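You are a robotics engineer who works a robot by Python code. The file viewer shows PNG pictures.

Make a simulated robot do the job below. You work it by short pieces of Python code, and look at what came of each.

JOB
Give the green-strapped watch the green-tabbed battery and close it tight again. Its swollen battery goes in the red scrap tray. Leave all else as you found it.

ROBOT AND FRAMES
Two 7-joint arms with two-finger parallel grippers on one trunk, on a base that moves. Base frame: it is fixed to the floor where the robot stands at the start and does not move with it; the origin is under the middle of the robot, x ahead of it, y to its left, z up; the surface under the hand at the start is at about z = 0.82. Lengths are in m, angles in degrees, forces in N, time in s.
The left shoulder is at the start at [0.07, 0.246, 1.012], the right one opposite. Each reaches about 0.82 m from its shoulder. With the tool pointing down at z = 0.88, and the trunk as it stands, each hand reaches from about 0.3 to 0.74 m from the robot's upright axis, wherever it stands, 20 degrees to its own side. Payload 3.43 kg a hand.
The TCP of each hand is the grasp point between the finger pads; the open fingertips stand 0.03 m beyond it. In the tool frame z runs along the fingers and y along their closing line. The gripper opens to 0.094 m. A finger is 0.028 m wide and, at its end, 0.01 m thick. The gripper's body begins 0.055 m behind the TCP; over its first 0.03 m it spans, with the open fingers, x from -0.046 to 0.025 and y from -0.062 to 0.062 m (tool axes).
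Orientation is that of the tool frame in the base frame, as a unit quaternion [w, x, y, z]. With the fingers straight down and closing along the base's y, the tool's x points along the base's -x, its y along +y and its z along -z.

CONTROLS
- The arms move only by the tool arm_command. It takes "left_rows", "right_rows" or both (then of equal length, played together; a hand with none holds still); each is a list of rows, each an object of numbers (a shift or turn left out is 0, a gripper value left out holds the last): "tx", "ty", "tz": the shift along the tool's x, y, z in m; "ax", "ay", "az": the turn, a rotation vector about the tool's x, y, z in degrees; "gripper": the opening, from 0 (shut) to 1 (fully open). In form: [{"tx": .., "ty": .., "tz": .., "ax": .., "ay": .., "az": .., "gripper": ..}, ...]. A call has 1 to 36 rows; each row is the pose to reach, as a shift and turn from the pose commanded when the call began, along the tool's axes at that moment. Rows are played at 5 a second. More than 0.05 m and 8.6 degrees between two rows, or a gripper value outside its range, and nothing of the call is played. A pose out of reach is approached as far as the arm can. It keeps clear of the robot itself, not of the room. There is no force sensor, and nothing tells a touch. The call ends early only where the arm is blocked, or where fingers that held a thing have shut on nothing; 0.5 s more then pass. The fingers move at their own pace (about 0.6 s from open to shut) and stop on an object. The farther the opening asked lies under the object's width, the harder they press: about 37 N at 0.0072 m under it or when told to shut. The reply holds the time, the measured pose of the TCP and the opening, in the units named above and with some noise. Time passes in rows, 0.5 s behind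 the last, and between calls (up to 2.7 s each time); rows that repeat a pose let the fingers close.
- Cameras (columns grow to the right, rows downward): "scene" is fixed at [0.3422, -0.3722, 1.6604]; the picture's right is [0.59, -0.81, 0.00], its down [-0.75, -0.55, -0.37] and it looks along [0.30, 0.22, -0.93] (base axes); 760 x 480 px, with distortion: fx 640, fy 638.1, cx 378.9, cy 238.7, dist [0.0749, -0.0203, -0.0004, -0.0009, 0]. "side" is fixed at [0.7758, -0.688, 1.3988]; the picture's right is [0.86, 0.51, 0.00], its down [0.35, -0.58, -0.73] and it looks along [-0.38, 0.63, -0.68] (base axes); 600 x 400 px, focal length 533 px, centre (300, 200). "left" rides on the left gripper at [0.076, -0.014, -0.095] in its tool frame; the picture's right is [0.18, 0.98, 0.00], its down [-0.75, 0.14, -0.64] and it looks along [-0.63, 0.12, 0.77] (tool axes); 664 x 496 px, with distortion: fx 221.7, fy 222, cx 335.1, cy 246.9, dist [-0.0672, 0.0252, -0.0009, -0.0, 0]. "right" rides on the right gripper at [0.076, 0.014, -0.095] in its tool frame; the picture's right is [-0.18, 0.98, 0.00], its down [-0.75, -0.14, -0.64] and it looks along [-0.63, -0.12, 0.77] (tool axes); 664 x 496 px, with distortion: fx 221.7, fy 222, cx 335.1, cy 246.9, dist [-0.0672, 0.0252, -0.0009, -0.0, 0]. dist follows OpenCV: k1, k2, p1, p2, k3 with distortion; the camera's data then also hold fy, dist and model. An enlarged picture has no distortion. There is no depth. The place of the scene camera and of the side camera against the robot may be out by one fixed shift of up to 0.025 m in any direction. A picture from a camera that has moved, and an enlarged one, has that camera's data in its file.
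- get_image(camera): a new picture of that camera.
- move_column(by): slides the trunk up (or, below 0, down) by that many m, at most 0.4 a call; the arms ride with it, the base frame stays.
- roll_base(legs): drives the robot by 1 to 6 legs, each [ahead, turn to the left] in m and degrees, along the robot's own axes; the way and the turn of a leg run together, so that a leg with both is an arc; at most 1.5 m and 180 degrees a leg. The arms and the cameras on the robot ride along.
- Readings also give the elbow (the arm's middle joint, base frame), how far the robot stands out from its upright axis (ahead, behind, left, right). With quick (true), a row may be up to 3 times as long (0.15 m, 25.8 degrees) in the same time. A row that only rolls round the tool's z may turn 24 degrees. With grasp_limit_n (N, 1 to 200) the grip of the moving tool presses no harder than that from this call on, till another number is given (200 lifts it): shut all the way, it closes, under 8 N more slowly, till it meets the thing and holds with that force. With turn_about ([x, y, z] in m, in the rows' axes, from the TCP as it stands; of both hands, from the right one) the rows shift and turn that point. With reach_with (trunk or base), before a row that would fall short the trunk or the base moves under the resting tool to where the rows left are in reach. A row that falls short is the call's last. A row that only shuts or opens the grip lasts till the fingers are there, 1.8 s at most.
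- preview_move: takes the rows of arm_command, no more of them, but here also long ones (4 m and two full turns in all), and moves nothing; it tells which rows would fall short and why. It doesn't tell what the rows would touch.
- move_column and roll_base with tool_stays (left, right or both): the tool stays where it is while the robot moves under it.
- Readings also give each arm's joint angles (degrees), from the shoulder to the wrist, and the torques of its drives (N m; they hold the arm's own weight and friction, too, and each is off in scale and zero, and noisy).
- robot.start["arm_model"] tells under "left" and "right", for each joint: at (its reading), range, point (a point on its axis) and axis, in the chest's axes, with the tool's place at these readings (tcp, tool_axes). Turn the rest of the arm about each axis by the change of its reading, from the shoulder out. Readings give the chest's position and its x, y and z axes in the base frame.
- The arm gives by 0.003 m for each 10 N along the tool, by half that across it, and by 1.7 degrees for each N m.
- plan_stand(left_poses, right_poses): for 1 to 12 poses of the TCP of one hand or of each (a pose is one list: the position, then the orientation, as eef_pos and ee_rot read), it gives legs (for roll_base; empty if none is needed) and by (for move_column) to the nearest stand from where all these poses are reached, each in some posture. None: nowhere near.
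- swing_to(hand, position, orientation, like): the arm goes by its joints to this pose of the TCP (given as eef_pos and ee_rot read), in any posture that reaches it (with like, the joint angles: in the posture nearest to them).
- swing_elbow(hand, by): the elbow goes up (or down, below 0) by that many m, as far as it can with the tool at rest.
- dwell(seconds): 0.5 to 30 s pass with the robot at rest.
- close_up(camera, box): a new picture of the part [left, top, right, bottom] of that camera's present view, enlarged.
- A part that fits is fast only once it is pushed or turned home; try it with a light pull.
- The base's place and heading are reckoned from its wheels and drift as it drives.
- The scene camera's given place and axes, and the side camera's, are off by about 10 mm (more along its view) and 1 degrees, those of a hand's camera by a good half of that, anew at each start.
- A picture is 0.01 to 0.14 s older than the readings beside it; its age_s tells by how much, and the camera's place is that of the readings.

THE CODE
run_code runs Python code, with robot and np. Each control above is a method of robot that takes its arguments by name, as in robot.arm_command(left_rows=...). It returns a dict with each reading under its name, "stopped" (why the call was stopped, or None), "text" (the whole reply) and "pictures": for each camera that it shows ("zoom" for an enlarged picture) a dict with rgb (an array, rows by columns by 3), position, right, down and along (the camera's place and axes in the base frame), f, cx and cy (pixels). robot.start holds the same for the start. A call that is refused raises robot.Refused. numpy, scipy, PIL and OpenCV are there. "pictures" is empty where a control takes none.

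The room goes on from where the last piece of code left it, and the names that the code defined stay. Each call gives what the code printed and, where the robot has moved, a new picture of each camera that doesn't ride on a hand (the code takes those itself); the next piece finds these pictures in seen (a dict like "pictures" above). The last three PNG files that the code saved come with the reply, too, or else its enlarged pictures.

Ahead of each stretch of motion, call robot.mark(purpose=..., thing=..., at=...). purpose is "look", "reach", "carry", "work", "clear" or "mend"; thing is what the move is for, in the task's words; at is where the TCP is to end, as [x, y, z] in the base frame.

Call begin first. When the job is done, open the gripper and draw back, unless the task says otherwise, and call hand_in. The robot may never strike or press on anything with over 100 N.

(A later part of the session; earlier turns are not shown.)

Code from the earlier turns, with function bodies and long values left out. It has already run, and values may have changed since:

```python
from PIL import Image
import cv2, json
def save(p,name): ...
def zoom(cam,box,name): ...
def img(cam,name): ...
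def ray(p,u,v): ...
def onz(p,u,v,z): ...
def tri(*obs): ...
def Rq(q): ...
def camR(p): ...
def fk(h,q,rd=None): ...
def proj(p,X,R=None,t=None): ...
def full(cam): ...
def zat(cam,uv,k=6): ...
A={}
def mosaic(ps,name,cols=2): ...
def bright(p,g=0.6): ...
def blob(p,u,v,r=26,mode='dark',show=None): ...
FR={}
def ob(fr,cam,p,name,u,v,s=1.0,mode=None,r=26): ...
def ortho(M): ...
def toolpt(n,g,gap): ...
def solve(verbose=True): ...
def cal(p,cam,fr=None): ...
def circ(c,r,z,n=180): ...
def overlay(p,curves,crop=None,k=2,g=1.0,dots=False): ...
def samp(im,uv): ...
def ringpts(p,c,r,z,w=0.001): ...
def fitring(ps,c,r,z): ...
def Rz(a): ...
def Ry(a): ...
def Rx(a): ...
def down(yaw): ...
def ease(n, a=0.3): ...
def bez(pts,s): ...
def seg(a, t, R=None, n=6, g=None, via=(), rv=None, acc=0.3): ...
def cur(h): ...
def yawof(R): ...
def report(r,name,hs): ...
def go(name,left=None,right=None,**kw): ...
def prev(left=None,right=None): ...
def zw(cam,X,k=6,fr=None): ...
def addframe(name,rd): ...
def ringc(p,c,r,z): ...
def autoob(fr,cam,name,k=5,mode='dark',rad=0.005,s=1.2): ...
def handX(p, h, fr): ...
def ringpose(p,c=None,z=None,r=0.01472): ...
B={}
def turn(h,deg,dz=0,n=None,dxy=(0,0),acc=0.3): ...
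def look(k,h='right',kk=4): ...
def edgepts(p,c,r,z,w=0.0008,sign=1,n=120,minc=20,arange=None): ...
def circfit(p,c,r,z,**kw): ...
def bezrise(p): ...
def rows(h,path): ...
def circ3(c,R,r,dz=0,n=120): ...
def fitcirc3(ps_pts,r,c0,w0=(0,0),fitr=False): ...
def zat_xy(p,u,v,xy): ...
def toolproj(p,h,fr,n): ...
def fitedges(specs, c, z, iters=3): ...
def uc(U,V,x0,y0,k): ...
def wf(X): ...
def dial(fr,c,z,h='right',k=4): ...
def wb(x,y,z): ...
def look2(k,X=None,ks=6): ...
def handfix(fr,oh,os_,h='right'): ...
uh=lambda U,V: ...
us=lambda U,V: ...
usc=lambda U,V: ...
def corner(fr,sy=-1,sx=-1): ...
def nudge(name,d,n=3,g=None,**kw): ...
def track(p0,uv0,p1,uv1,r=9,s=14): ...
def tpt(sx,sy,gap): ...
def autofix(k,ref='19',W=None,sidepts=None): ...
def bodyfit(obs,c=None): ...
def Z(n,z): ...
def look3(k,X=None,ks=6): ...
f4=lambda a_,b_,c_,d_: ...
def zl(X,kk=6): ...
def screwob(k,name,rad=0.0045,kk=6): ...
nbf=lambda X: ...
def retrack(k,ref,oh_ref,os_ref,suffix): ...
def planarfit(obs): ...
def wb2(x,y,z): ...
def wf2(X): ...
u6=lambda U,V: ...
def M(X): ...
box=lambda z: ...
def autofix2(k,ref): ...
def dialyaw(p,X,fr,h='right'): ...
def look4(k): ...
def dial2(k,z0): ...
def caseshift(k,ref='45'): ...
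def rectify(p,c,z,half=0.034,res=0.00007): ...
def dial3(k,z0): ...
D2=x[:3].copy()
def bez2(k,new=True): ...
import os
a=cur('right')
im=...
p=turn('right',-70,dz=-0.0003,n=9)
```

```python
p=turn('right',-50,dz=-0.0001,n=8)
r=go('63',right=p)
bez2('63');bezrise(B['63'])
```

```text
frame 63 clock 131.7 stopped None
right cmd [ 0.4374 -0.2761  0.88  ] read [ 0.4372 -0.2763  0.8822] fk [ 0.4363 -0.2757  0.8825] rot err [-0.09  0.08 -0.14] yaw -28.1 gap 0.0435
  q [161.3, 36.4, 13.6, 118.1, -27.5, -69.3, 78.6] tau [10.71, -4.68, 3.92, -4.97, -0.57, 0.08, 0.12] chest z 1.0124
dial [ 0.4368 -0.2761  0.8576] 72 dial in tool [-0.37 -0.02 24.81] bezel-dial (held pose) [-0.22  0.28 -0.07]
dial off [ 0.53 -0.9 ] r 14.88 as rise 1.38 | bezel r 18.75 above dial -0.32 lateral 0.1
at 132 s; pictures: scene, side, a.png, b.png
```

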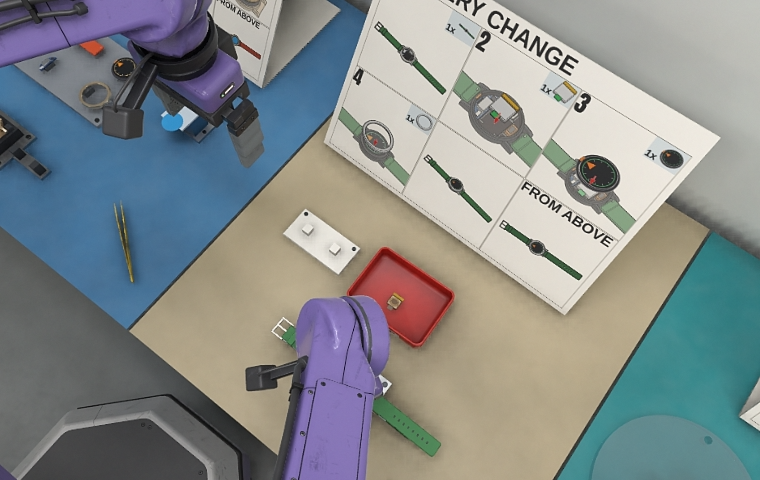

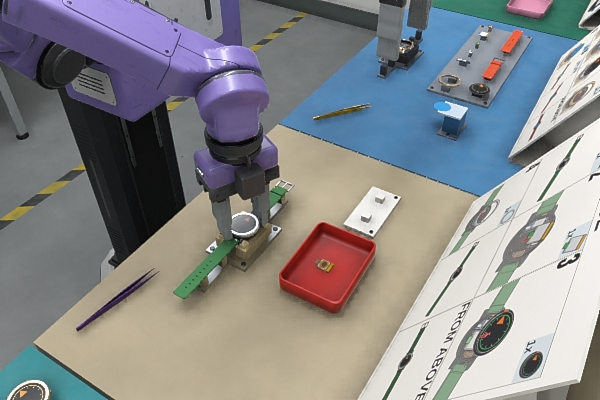

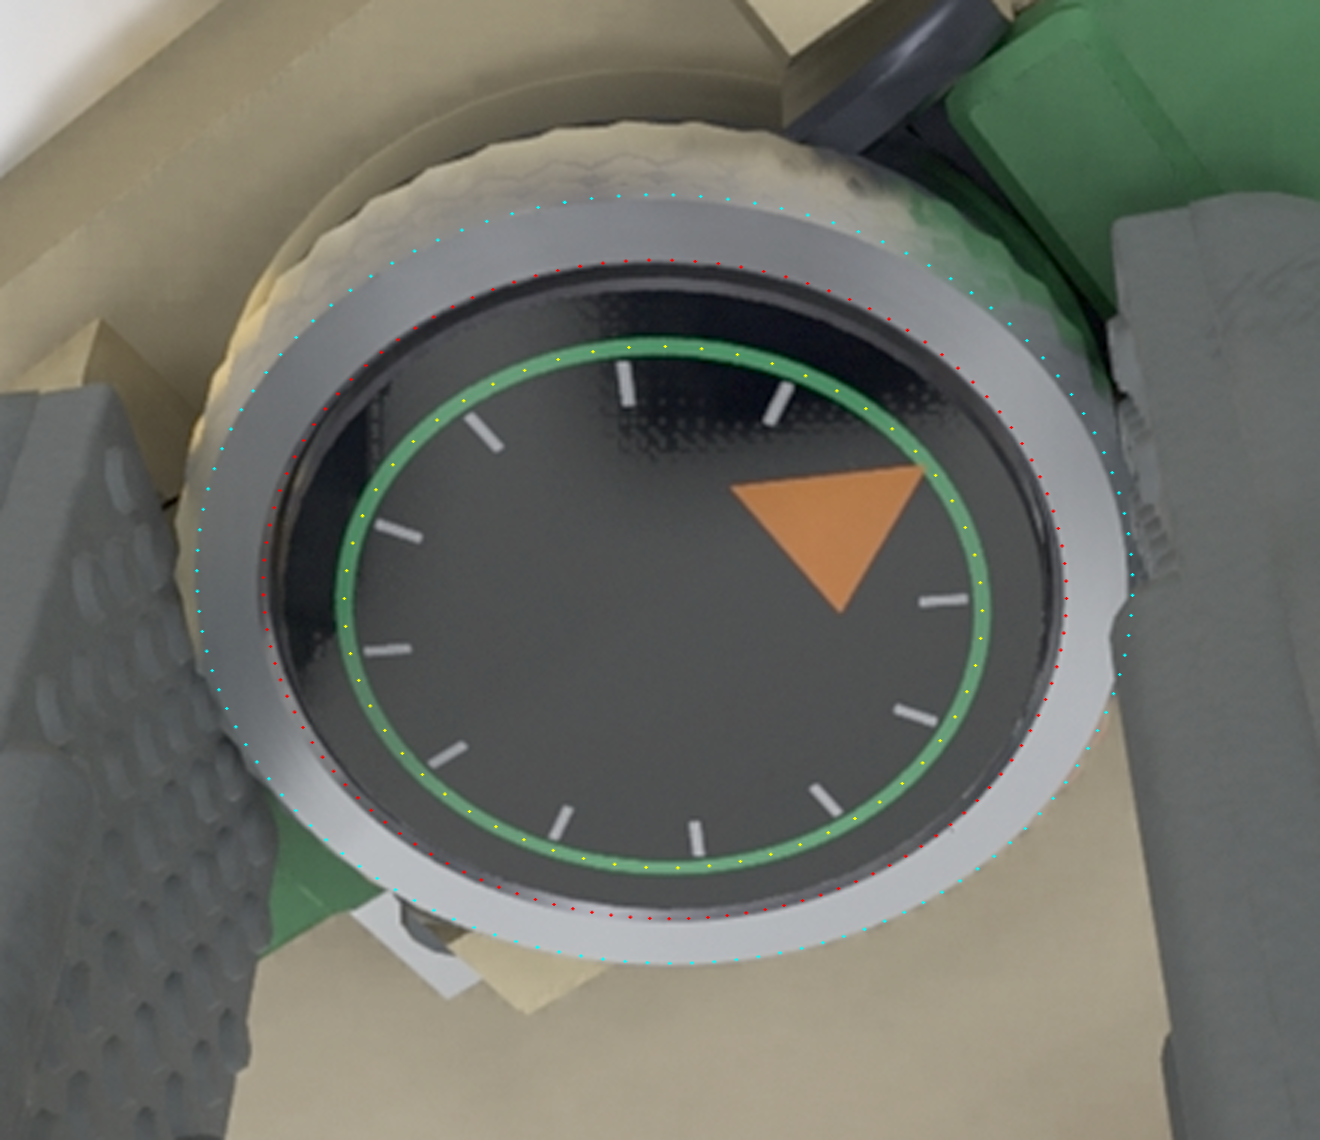

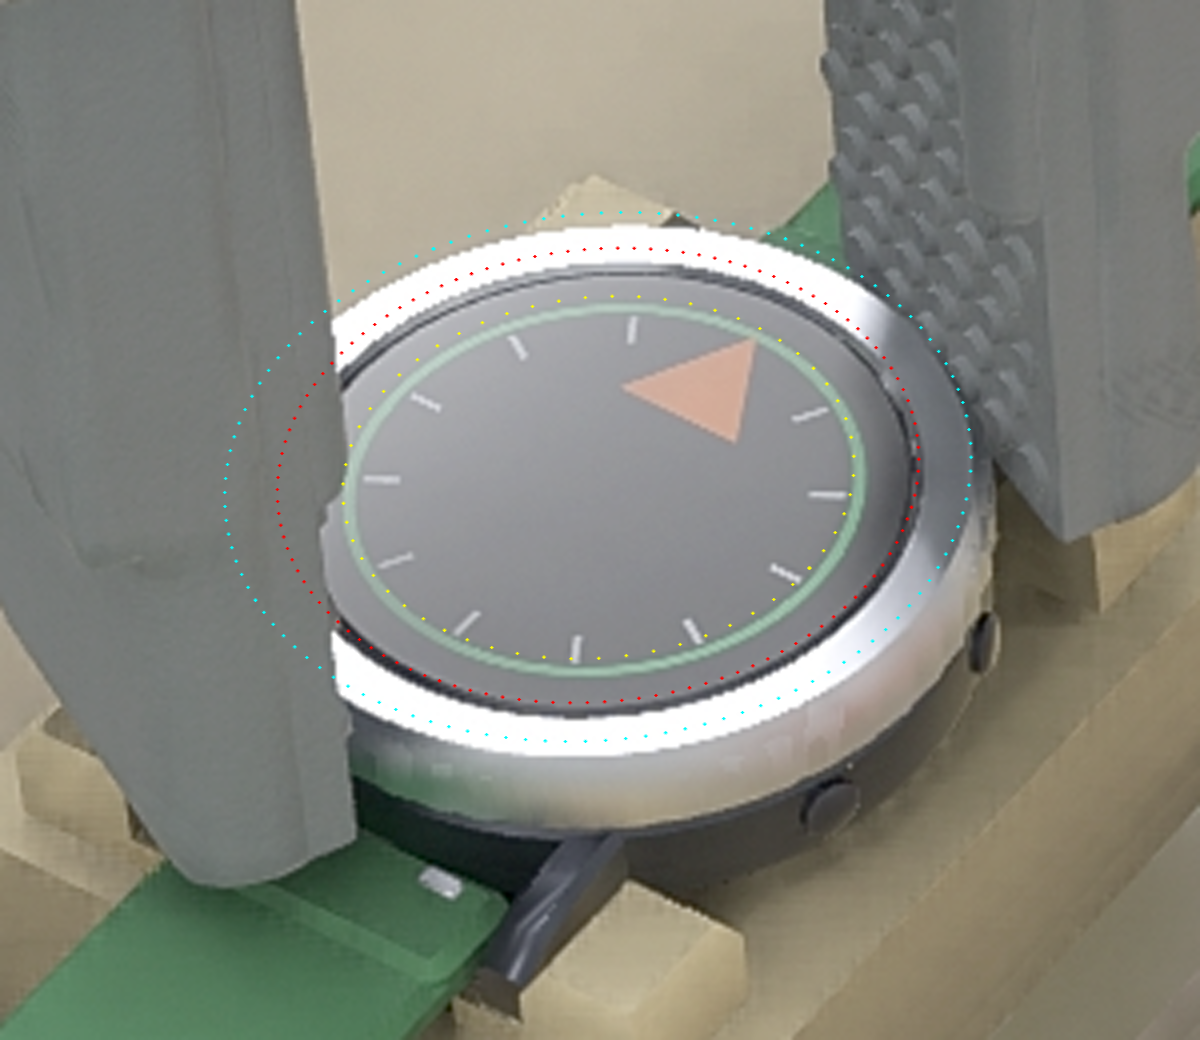

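```python
p=turn('right',-50,dz=-0.0001,n=8)
r=go('64',right=p)
bez2('64');bezrise(B['64']);bezrise(B['64s'])
```

```text
frame 64 clock 133.7 stopped None
right cmd [ 0.4374 -0.2761  0.8799] read [ 0.4374 -0.2766  0.8821] fk [ 0.437  -0.2766  0.8821] rot err [ 0.1   0.13 -0.04] yaw -78.0 gap 0.0435
  q [163.8, 23.3, 5.9, 117.9, -14.9, -60.3, 114.2] tau [10.54, -3.1, 3.04, -5.45, 0.01, 0.55, 0.11] chest z 1.0122
dial [ 0.4372 -0.2768  0.8574] 50 dial in tool [-0.23  0.12 24.7 ] bezel-dial (held pose) [-0.03  0.19 -0.18]
dial off [ 0.24 -1.71] r 14.85 as rise 2.38 | bezel r 18.68 above dial -0.23 lateral 0.25
dial off [ 0.58 -0.72] r 14.72 as rise -0.93 | bezel r 18.48 above dial 0.02 lateral -0.13
at 134 s; pictures: scene, side, a.png, b.png
```

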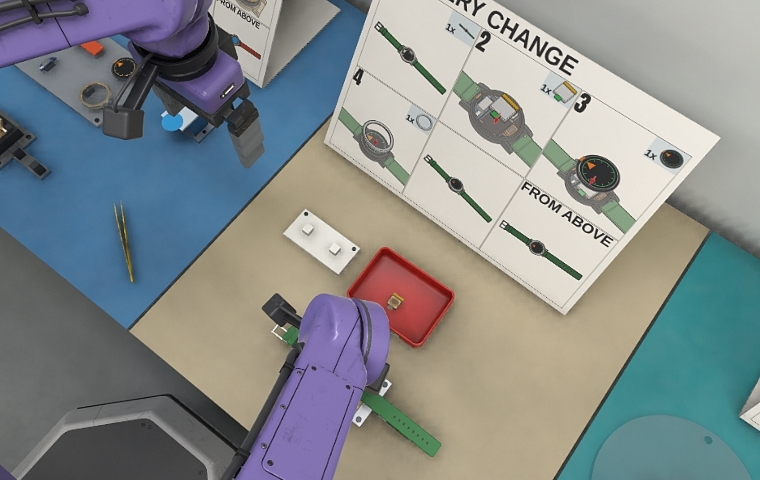

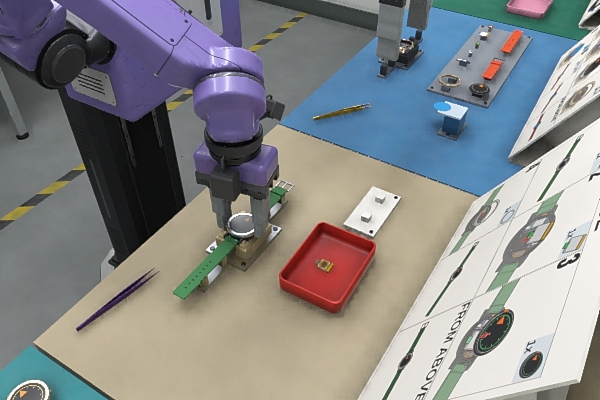

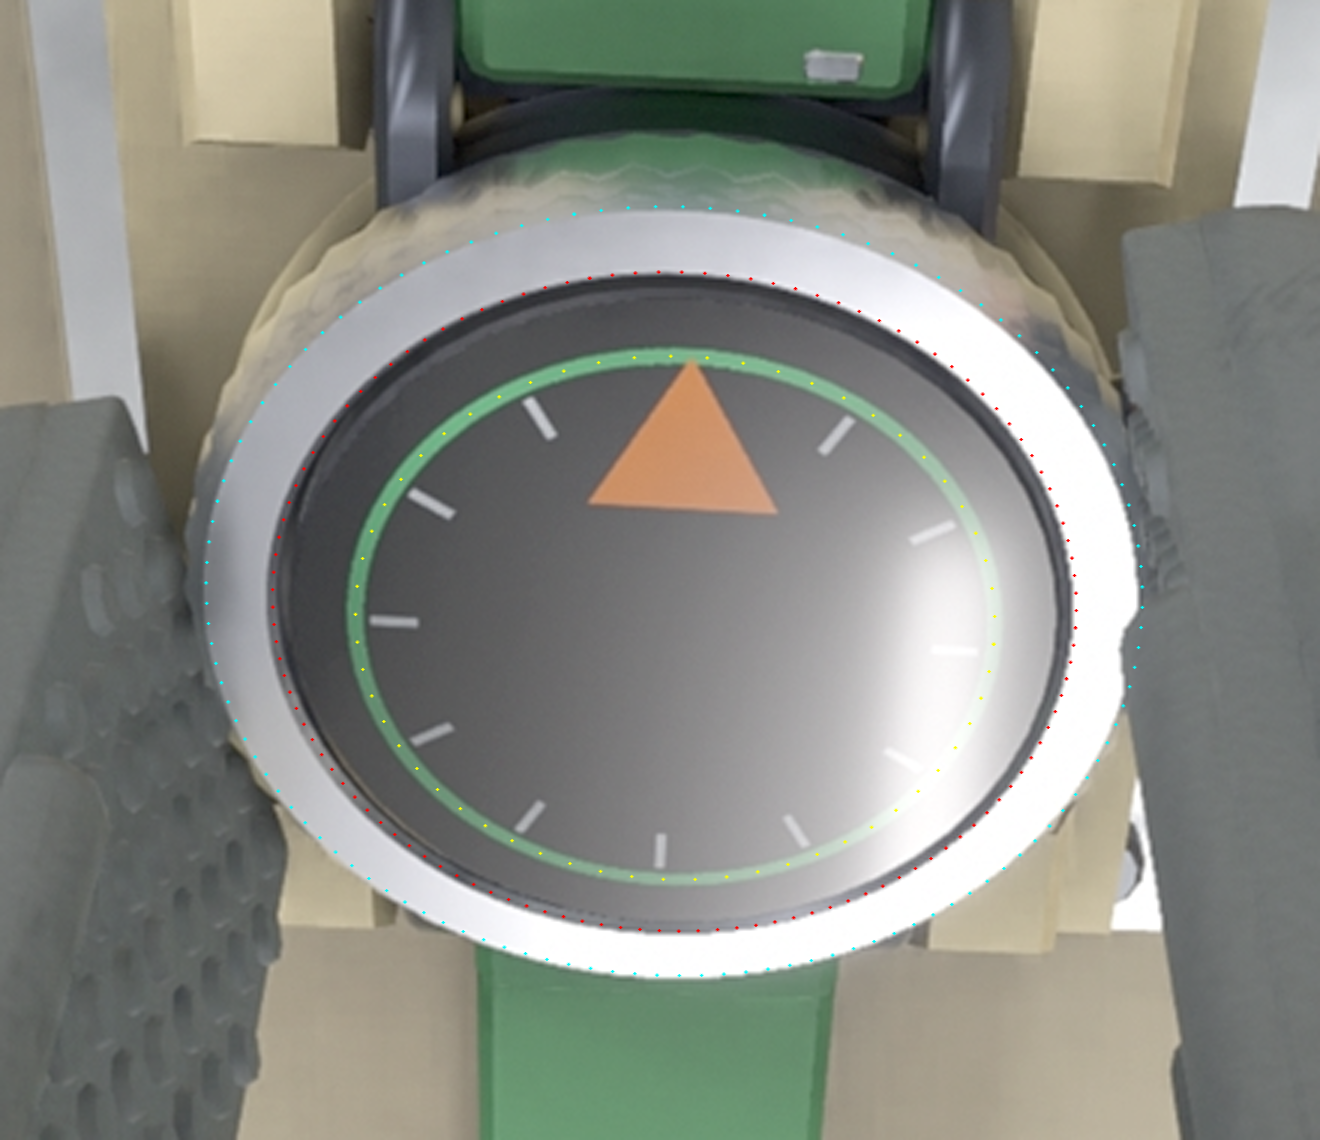

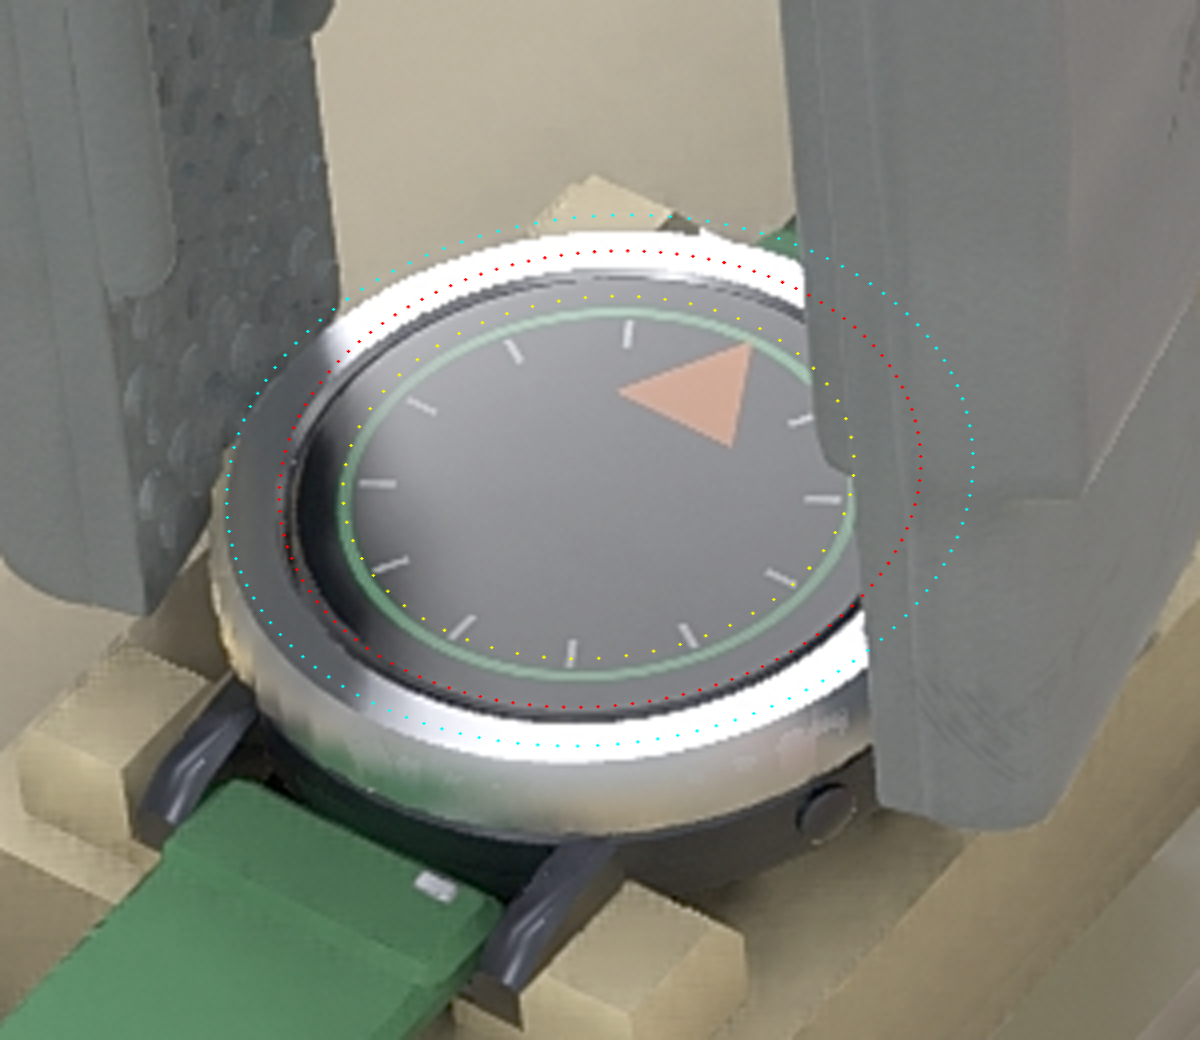

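```python
p=turn('right',-40,dz=0,n=8)
r=go('65',right=p)
bez2('65');bezrise(B['65'])
```

```text
frame 65 clock 135.8 stopped None
right cmd [ 0.4374 -0.2761  0.8799] read [ 0.4375 -0.2756  0.8814] fk [ 0.4372 -0.2753  0.882 ] rot err [-0.09  0.25  0.29] yaw -117.7 gap 0.0444
  q [164.3, 12.3, 0.9, 117.9, -1.8, -55.7, 141.4] tau [10.94, -2.35, 1.85, -7.11, 0.05, 0.47, 0.33] chest z 1.0127
dial [ 0.4368 -0.2764  0.8577] 72 dial in tool [-1.09  0.14 24.19] bezel-dial (held pose) [ 0.47  0.94 -0.69]
dial off [-0.71 -1.32] r 14.89 as rise 2.0 | bezel r 18.73 above dial -0.05 lateral 0.19
at 136 s; pictures: scene, side, a.png, b.png
```

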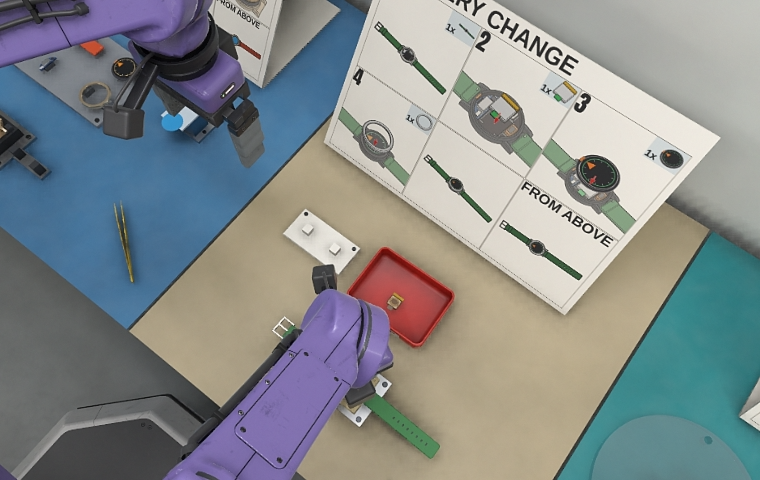

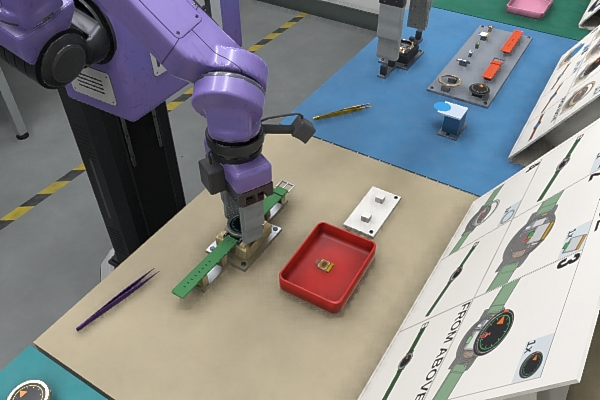

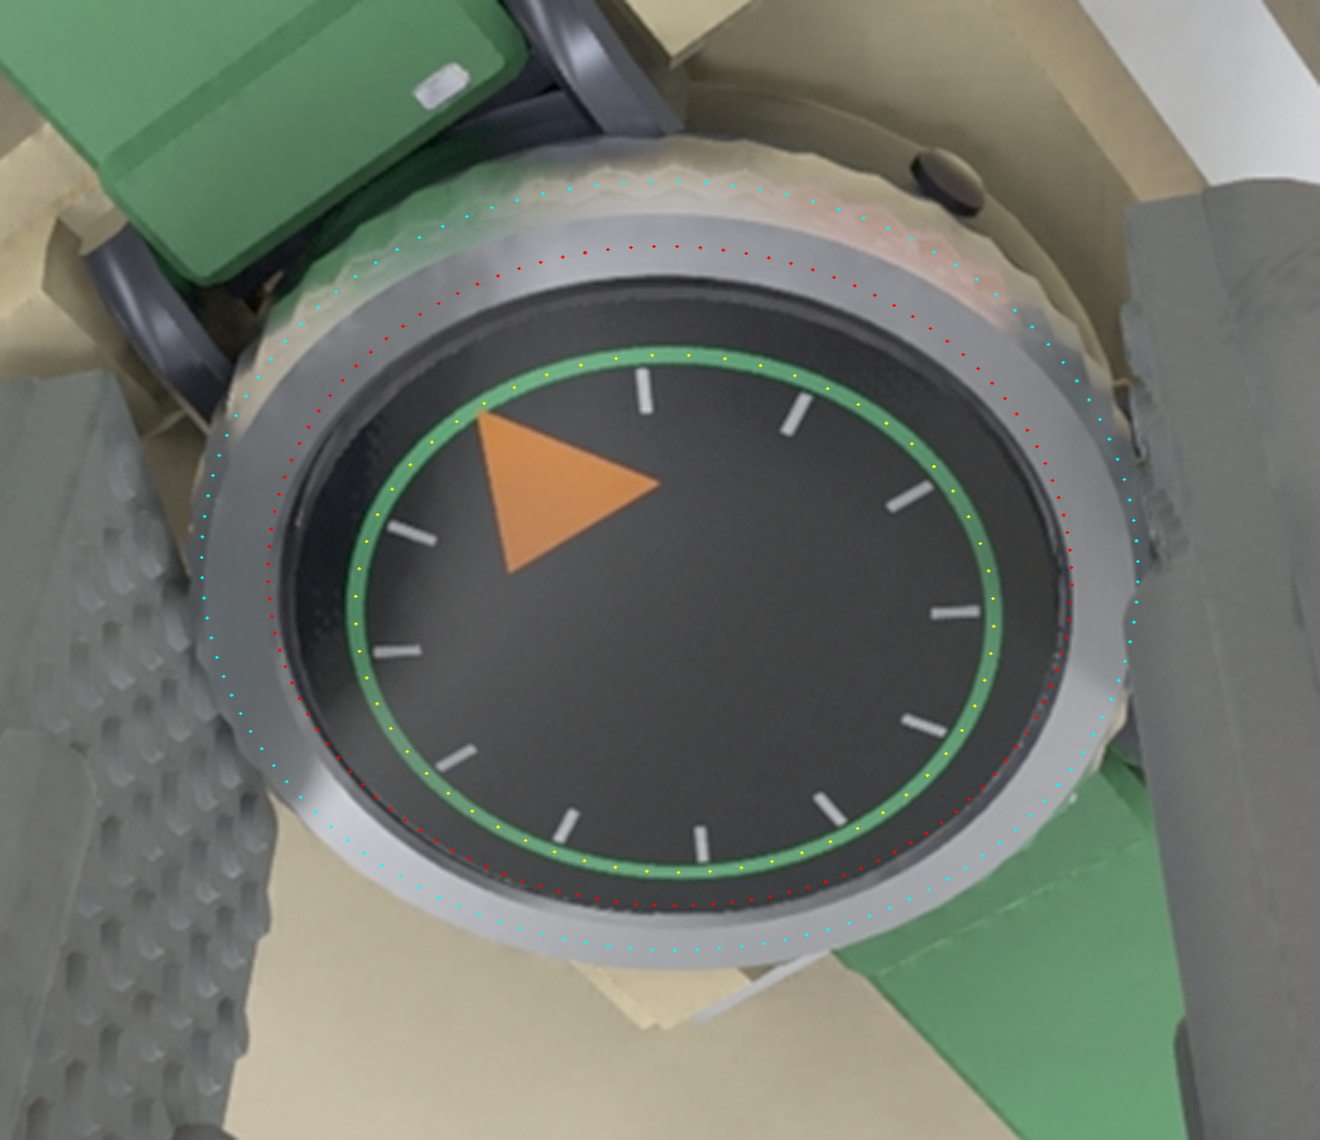

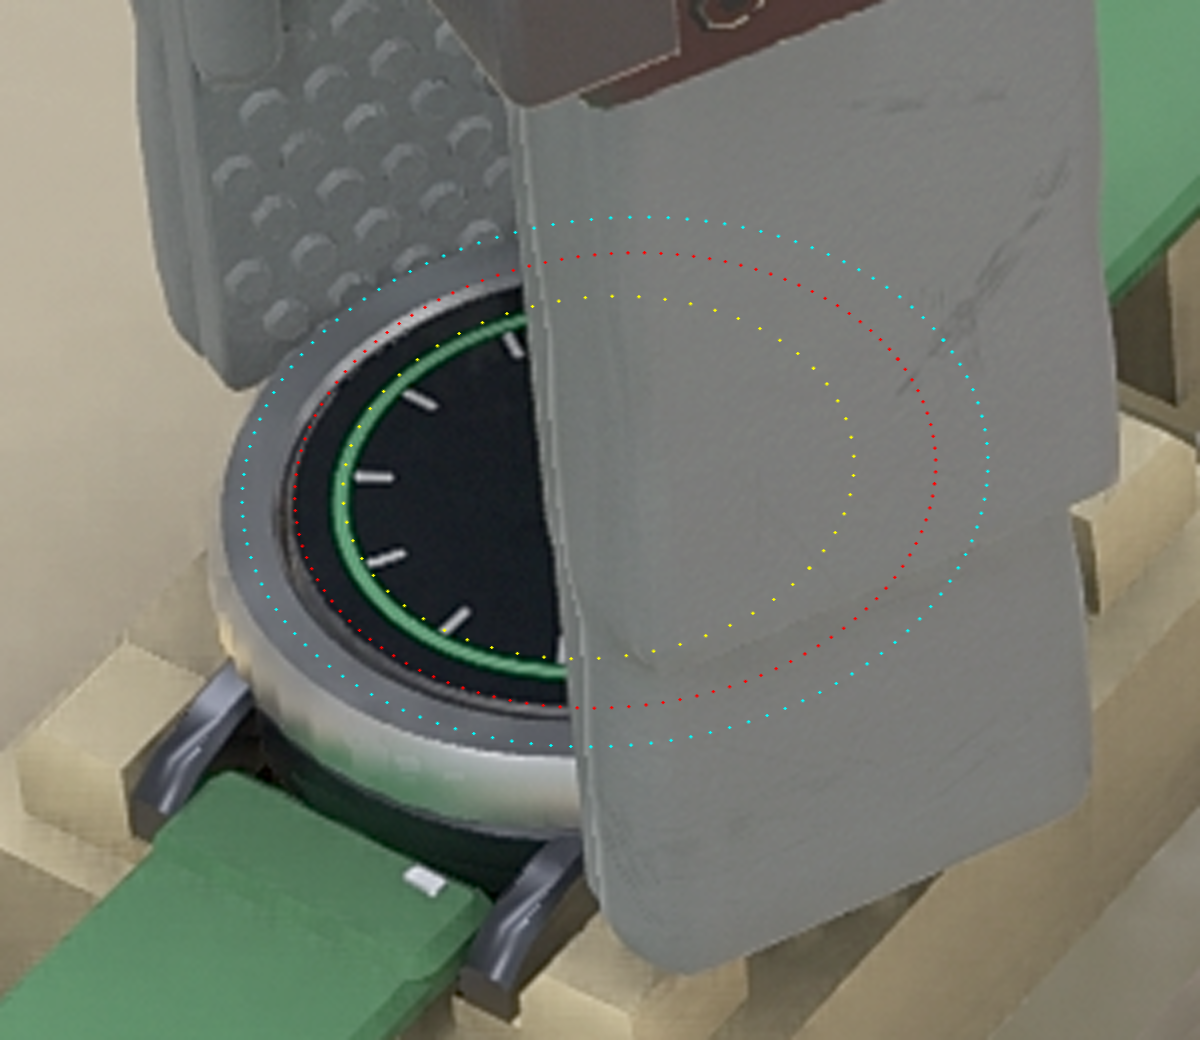

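```python
def knurl(k):
    p=B[k];X,n=ringpose(p,D2[:2],D2[2]);v=p['position']-X;a0=np.degrees(np.arctan2(v[1],v[0]))
    th=np.arange(-50,50,0.1)+a0; zs=np.linspace(0.0005,-0.0075,120)
    T,Zz=np.meshgrid(np.radians(th),zs)
    P=np.stack([X[0]+0.0224*np.cos(T),X[1]+0.0224*np.sin(T),X[2]+Zz],-1).reshape(-1,3)
    uv=proj(p,P).reshape(len(zs),len(th),2).astype(np.float32)
    im=cv2.remap(p['rgb'],uv[...,0],uv[...,1],cv2.INTER_CUBIC)
    return im,th,X
ims=[]
for k in ['2','3','60','61','62','63','64','65']:
    im,th,X=knurl(k);im=im.copy();cv2.putText(im,k+' %.1f'%th[500],(5,15),0,0.5,(255,0,0),1);ims.append(im)
Image.fromarray(np.vstack(ims)).save('a.png')
```

```text
at 136 s; pictures: a.png
```

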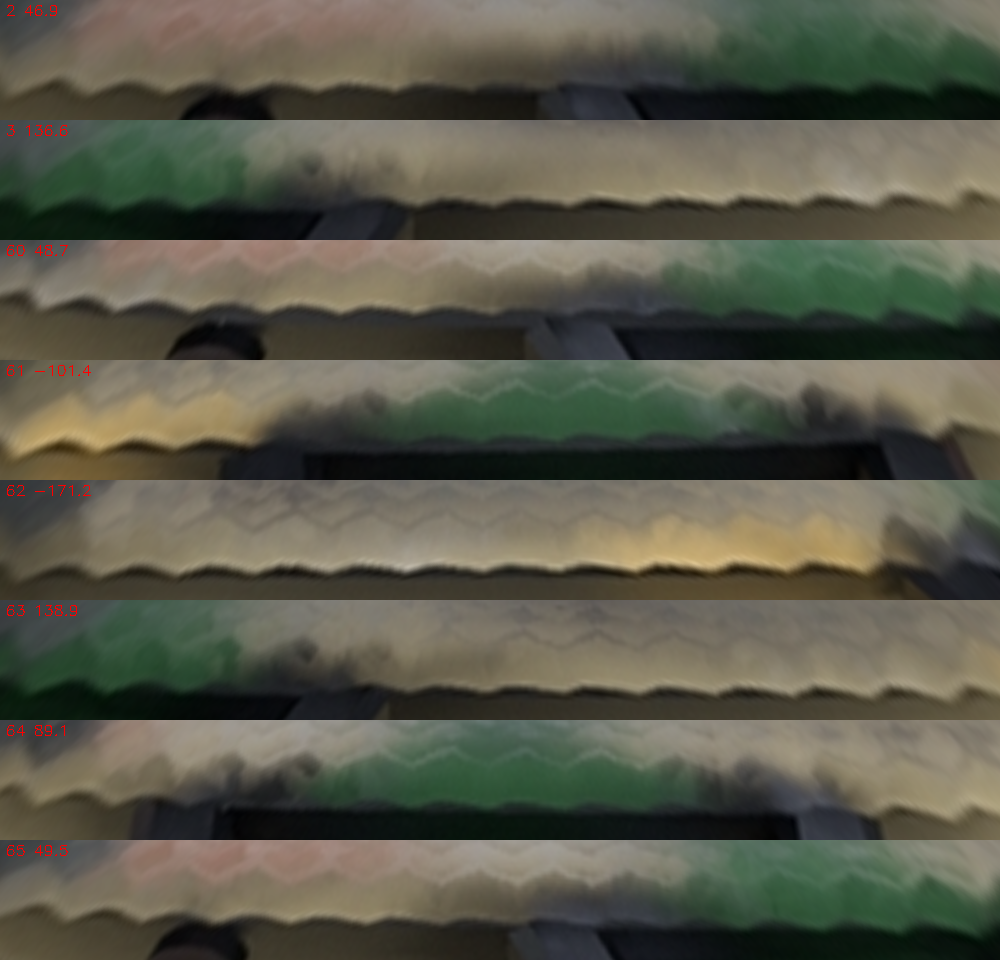

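```python
p=turn('right',-11,dz=0,n=6)
prev(right=p)
r=go('66',right=p,grasp_limit_n=40)
bez2('66');bezrise(B['66'])
ims=[]
for k in ['2','65','66']:
    im,th,X=knurl(k);im=im.copy();cv2.putText(im,k+' %.1f'%th[500],(5,15),0,0.5,(255,0,0),1);ims.append(im)
    dialyaw(B[k],X,k)
Image.fromarray(np.vstack(ims)).save('c.png')
```

```text
every row is in reach
frame 66 clock 137.4 stopped None
right cmd [ 0.4374 -0.2761  0.8799] read [ 0.4376 -0.2761  0.8815] fk [ 0.4372 -0.2759  0.8818] rot err [0.08 0.26 0.62] yaw -128.4 gap 0.0436
  q [164.2, 9.4, -0.7, 117.8, 2.5, -54.9, 148.0] tau [10.1, -2.02, 0.66, -7.07, 0.03, 0.64, 0.37] chest z 1.0128
dial [ 0.4369 -0.2766  0.8578] 71 dial in tool [-0.71  0.15 23.98] bezel-dial (held pose) [ 0.4   0.54 -0.9 ]
dial off [-0.82 -1.39] r 14.9 as rise 2.07 | bezel r 18.74 above dial 0.01 lateral 0.19
dial yaw -0.99 -0.65 11 rel to hand 119.35
dial yaw -3.32 -2.99 11 rel to hand 114.72
dial yaw -3.67 -3.02 11 rel to hand 125.36
at 137 s; pictures: scene, side, a.png, b.png, c.png
```

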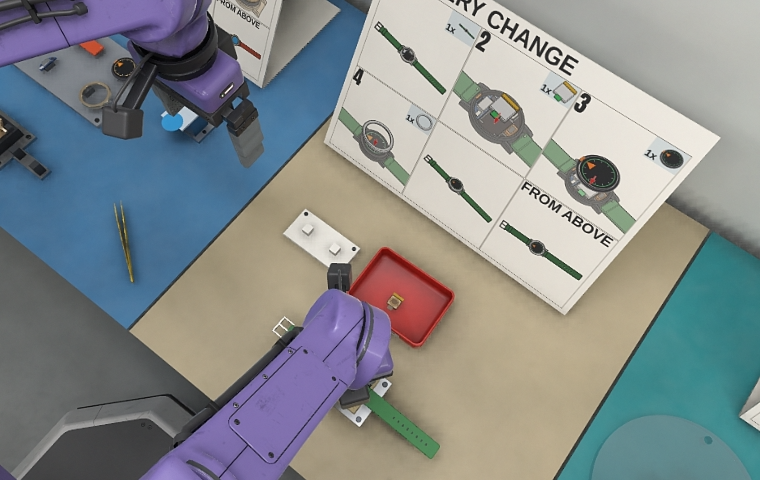

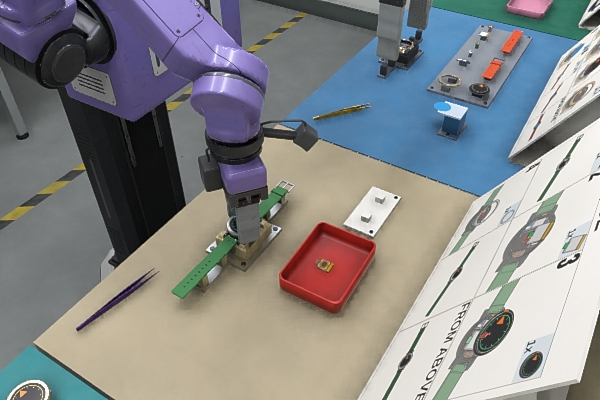

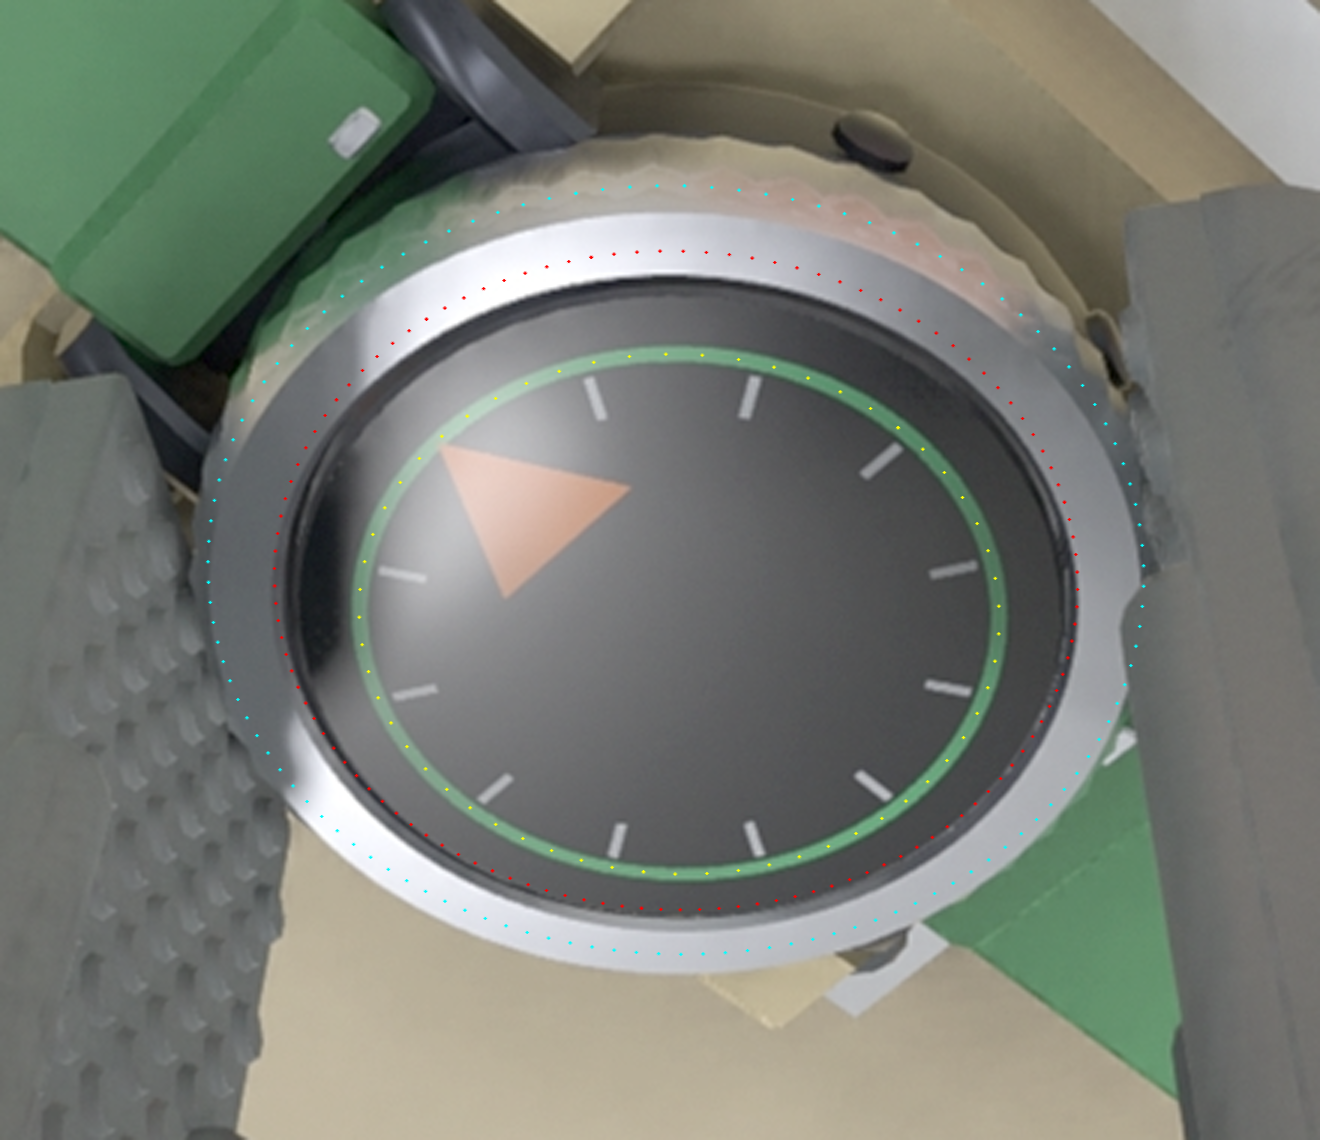

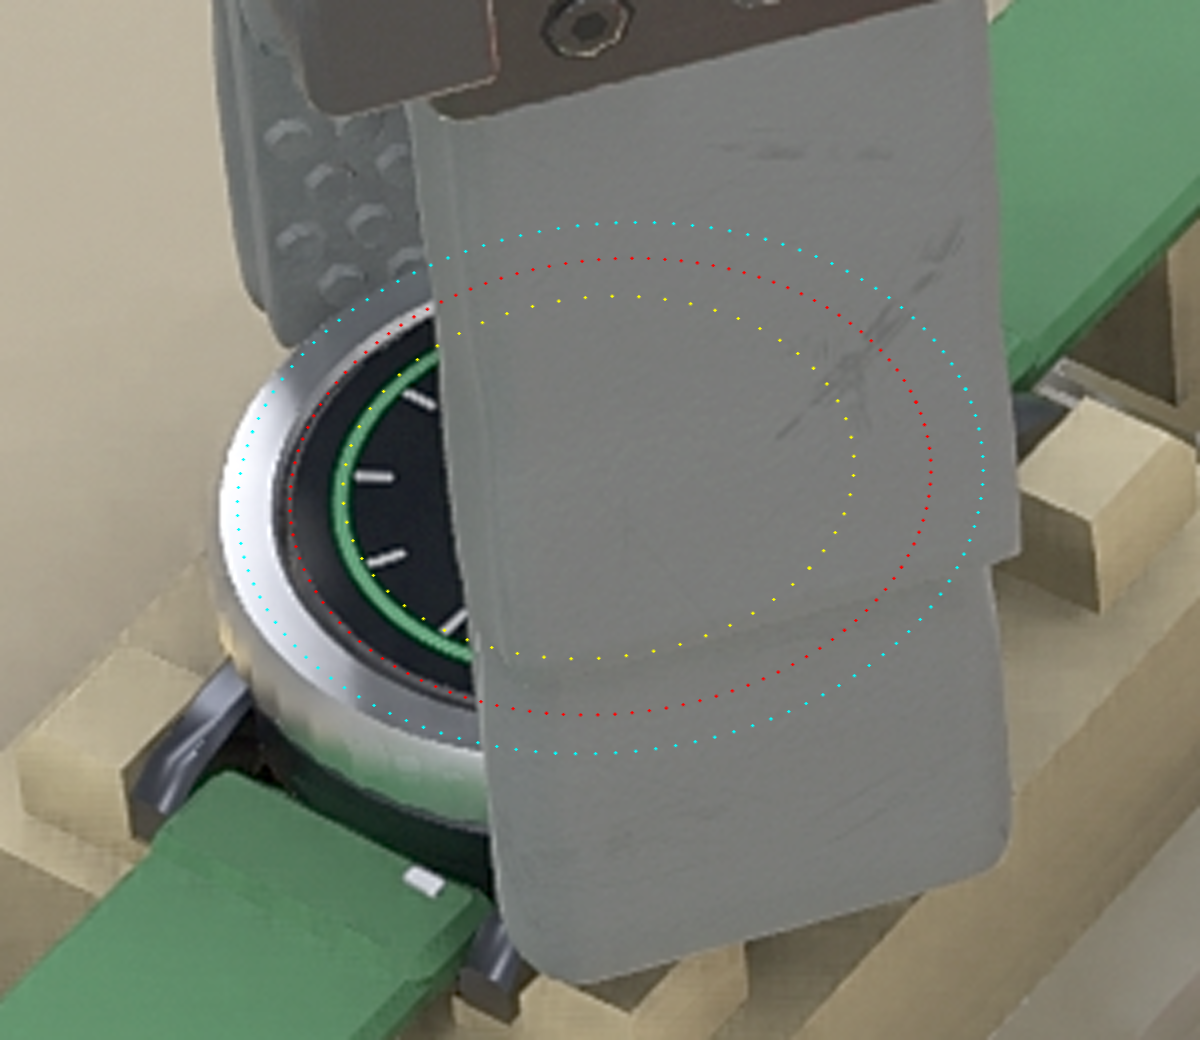

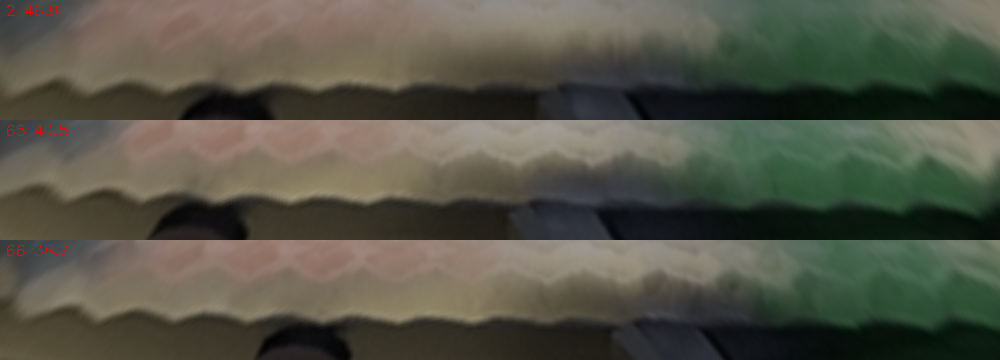

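```python
def phase(k):
    import io,contextlib
    im,th,X=knurl(k)
    with contextlib.redirect_stdout(io.StringIO()): y=dialyaw(B[k],X,k)+yawof(FR[k]['right']['R'])
    g=cv2.GaussianBlur(im.astype(float).sum(2),(0,0),2);d=-np.gradient(g,axis=0)[60:105]
    e=d.argmax(0).astype(float);e=e-np.polyval(np.polyfit(th-th[500],e,3),th-th[500]);e=np.clip(e,-6,6)
    c=(e*np.exp(1j*48*np.radians(th-y))).mean();ch=(e*np.exp(1j*48*np.radians(th-yawof(FR[k]['right']['R'])))).mean()
    print(k,'case yaw',round(y,2),'knurl vs case',round(np.degrees(np.angle(c))/48,2),'vs hand',round(np.degrees(np.angle(ch))/48,2),'amp',round(abs(c),2))
p=turn('right',-4,dz=0,n=3)
r=go('67',right=p)
bez2('67')
for k in ['2','3','4','60','61','62','63','64','65','66','67']:
    try: phase(k)
    except Exception as e: print(k,e)
ims=[]
for k in ['2','65','66','67']:
    im,th,X=knurl(k);im=im.copy();cv2.putText(im,k+' %.1f'%th[500],(5,15),0,0.5,(255,0,0),1);ims.append(im)
Image.fromarray(np.vstack(ims)).save('c.png');os.remove('b.png')
```

```text
frame 67 clock 138.3 stopped None
right cmd [ 0.4374 -0.2761  0.8799] read [ 0.4382 -0.2763  0.8803] fk [ 0.4371 -0.2761  0.8816] rot err [-0.31  0.11  1.11] yaw -131.9 gap 0.0436
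  q [164.4, 8.0, -1.2, 118.1, 3.8, -54.3, 150.3] tau [11.45, -1.72, 0.56, -6.32, 0.34, 0.61, 0.7] chest z 1.0127
dial [ 0.4371 -0.2768  0.8573] 60 dial in tool [-0.5   0.16 24.04] bezel-dial (held pose) [ 0.29  0.36 -0.84]
2 case yaw -0.65 knurl vs case -0.76 vs hand -1.41 amp 1.78
3 case yaw -0.11 knurl vs case 0.58 vs hand 0.55 amp 1.66
4 case yaw -0.5 knurl vs case -1.32 vs hand 0.82 amp 1.77
60 case yaw -2.06 knurl vs case -2.5 vs hand 1.02 amp 1.78
61 case yaw -2.25 knurl vs case 3.11 vs hand -0.97 amp 1.01
62 case yaw -2.1 knurl vs case 1.13 vs hand -0.36 amp 1.69
63 case yaw -2.11 knurl vs case -2.89 vs hand 0.64 amp 1.43
64 case yaw -2.18 knurl vs case 0.24 vs hand 1.11 amp 0.96
65 case yaw -2.99 knurl vs case 1.6 vs hand -3.68 amp 1.53
66 case yaw -3.02 knurl vs case 1.5 vs hand -0.64 amp 1.63
67 case yaw -3.29 knurl vs case 1.57 vs hand 2.67 amp 1.51
at 138 s; pictures: scene, side, a.png, c.png
```

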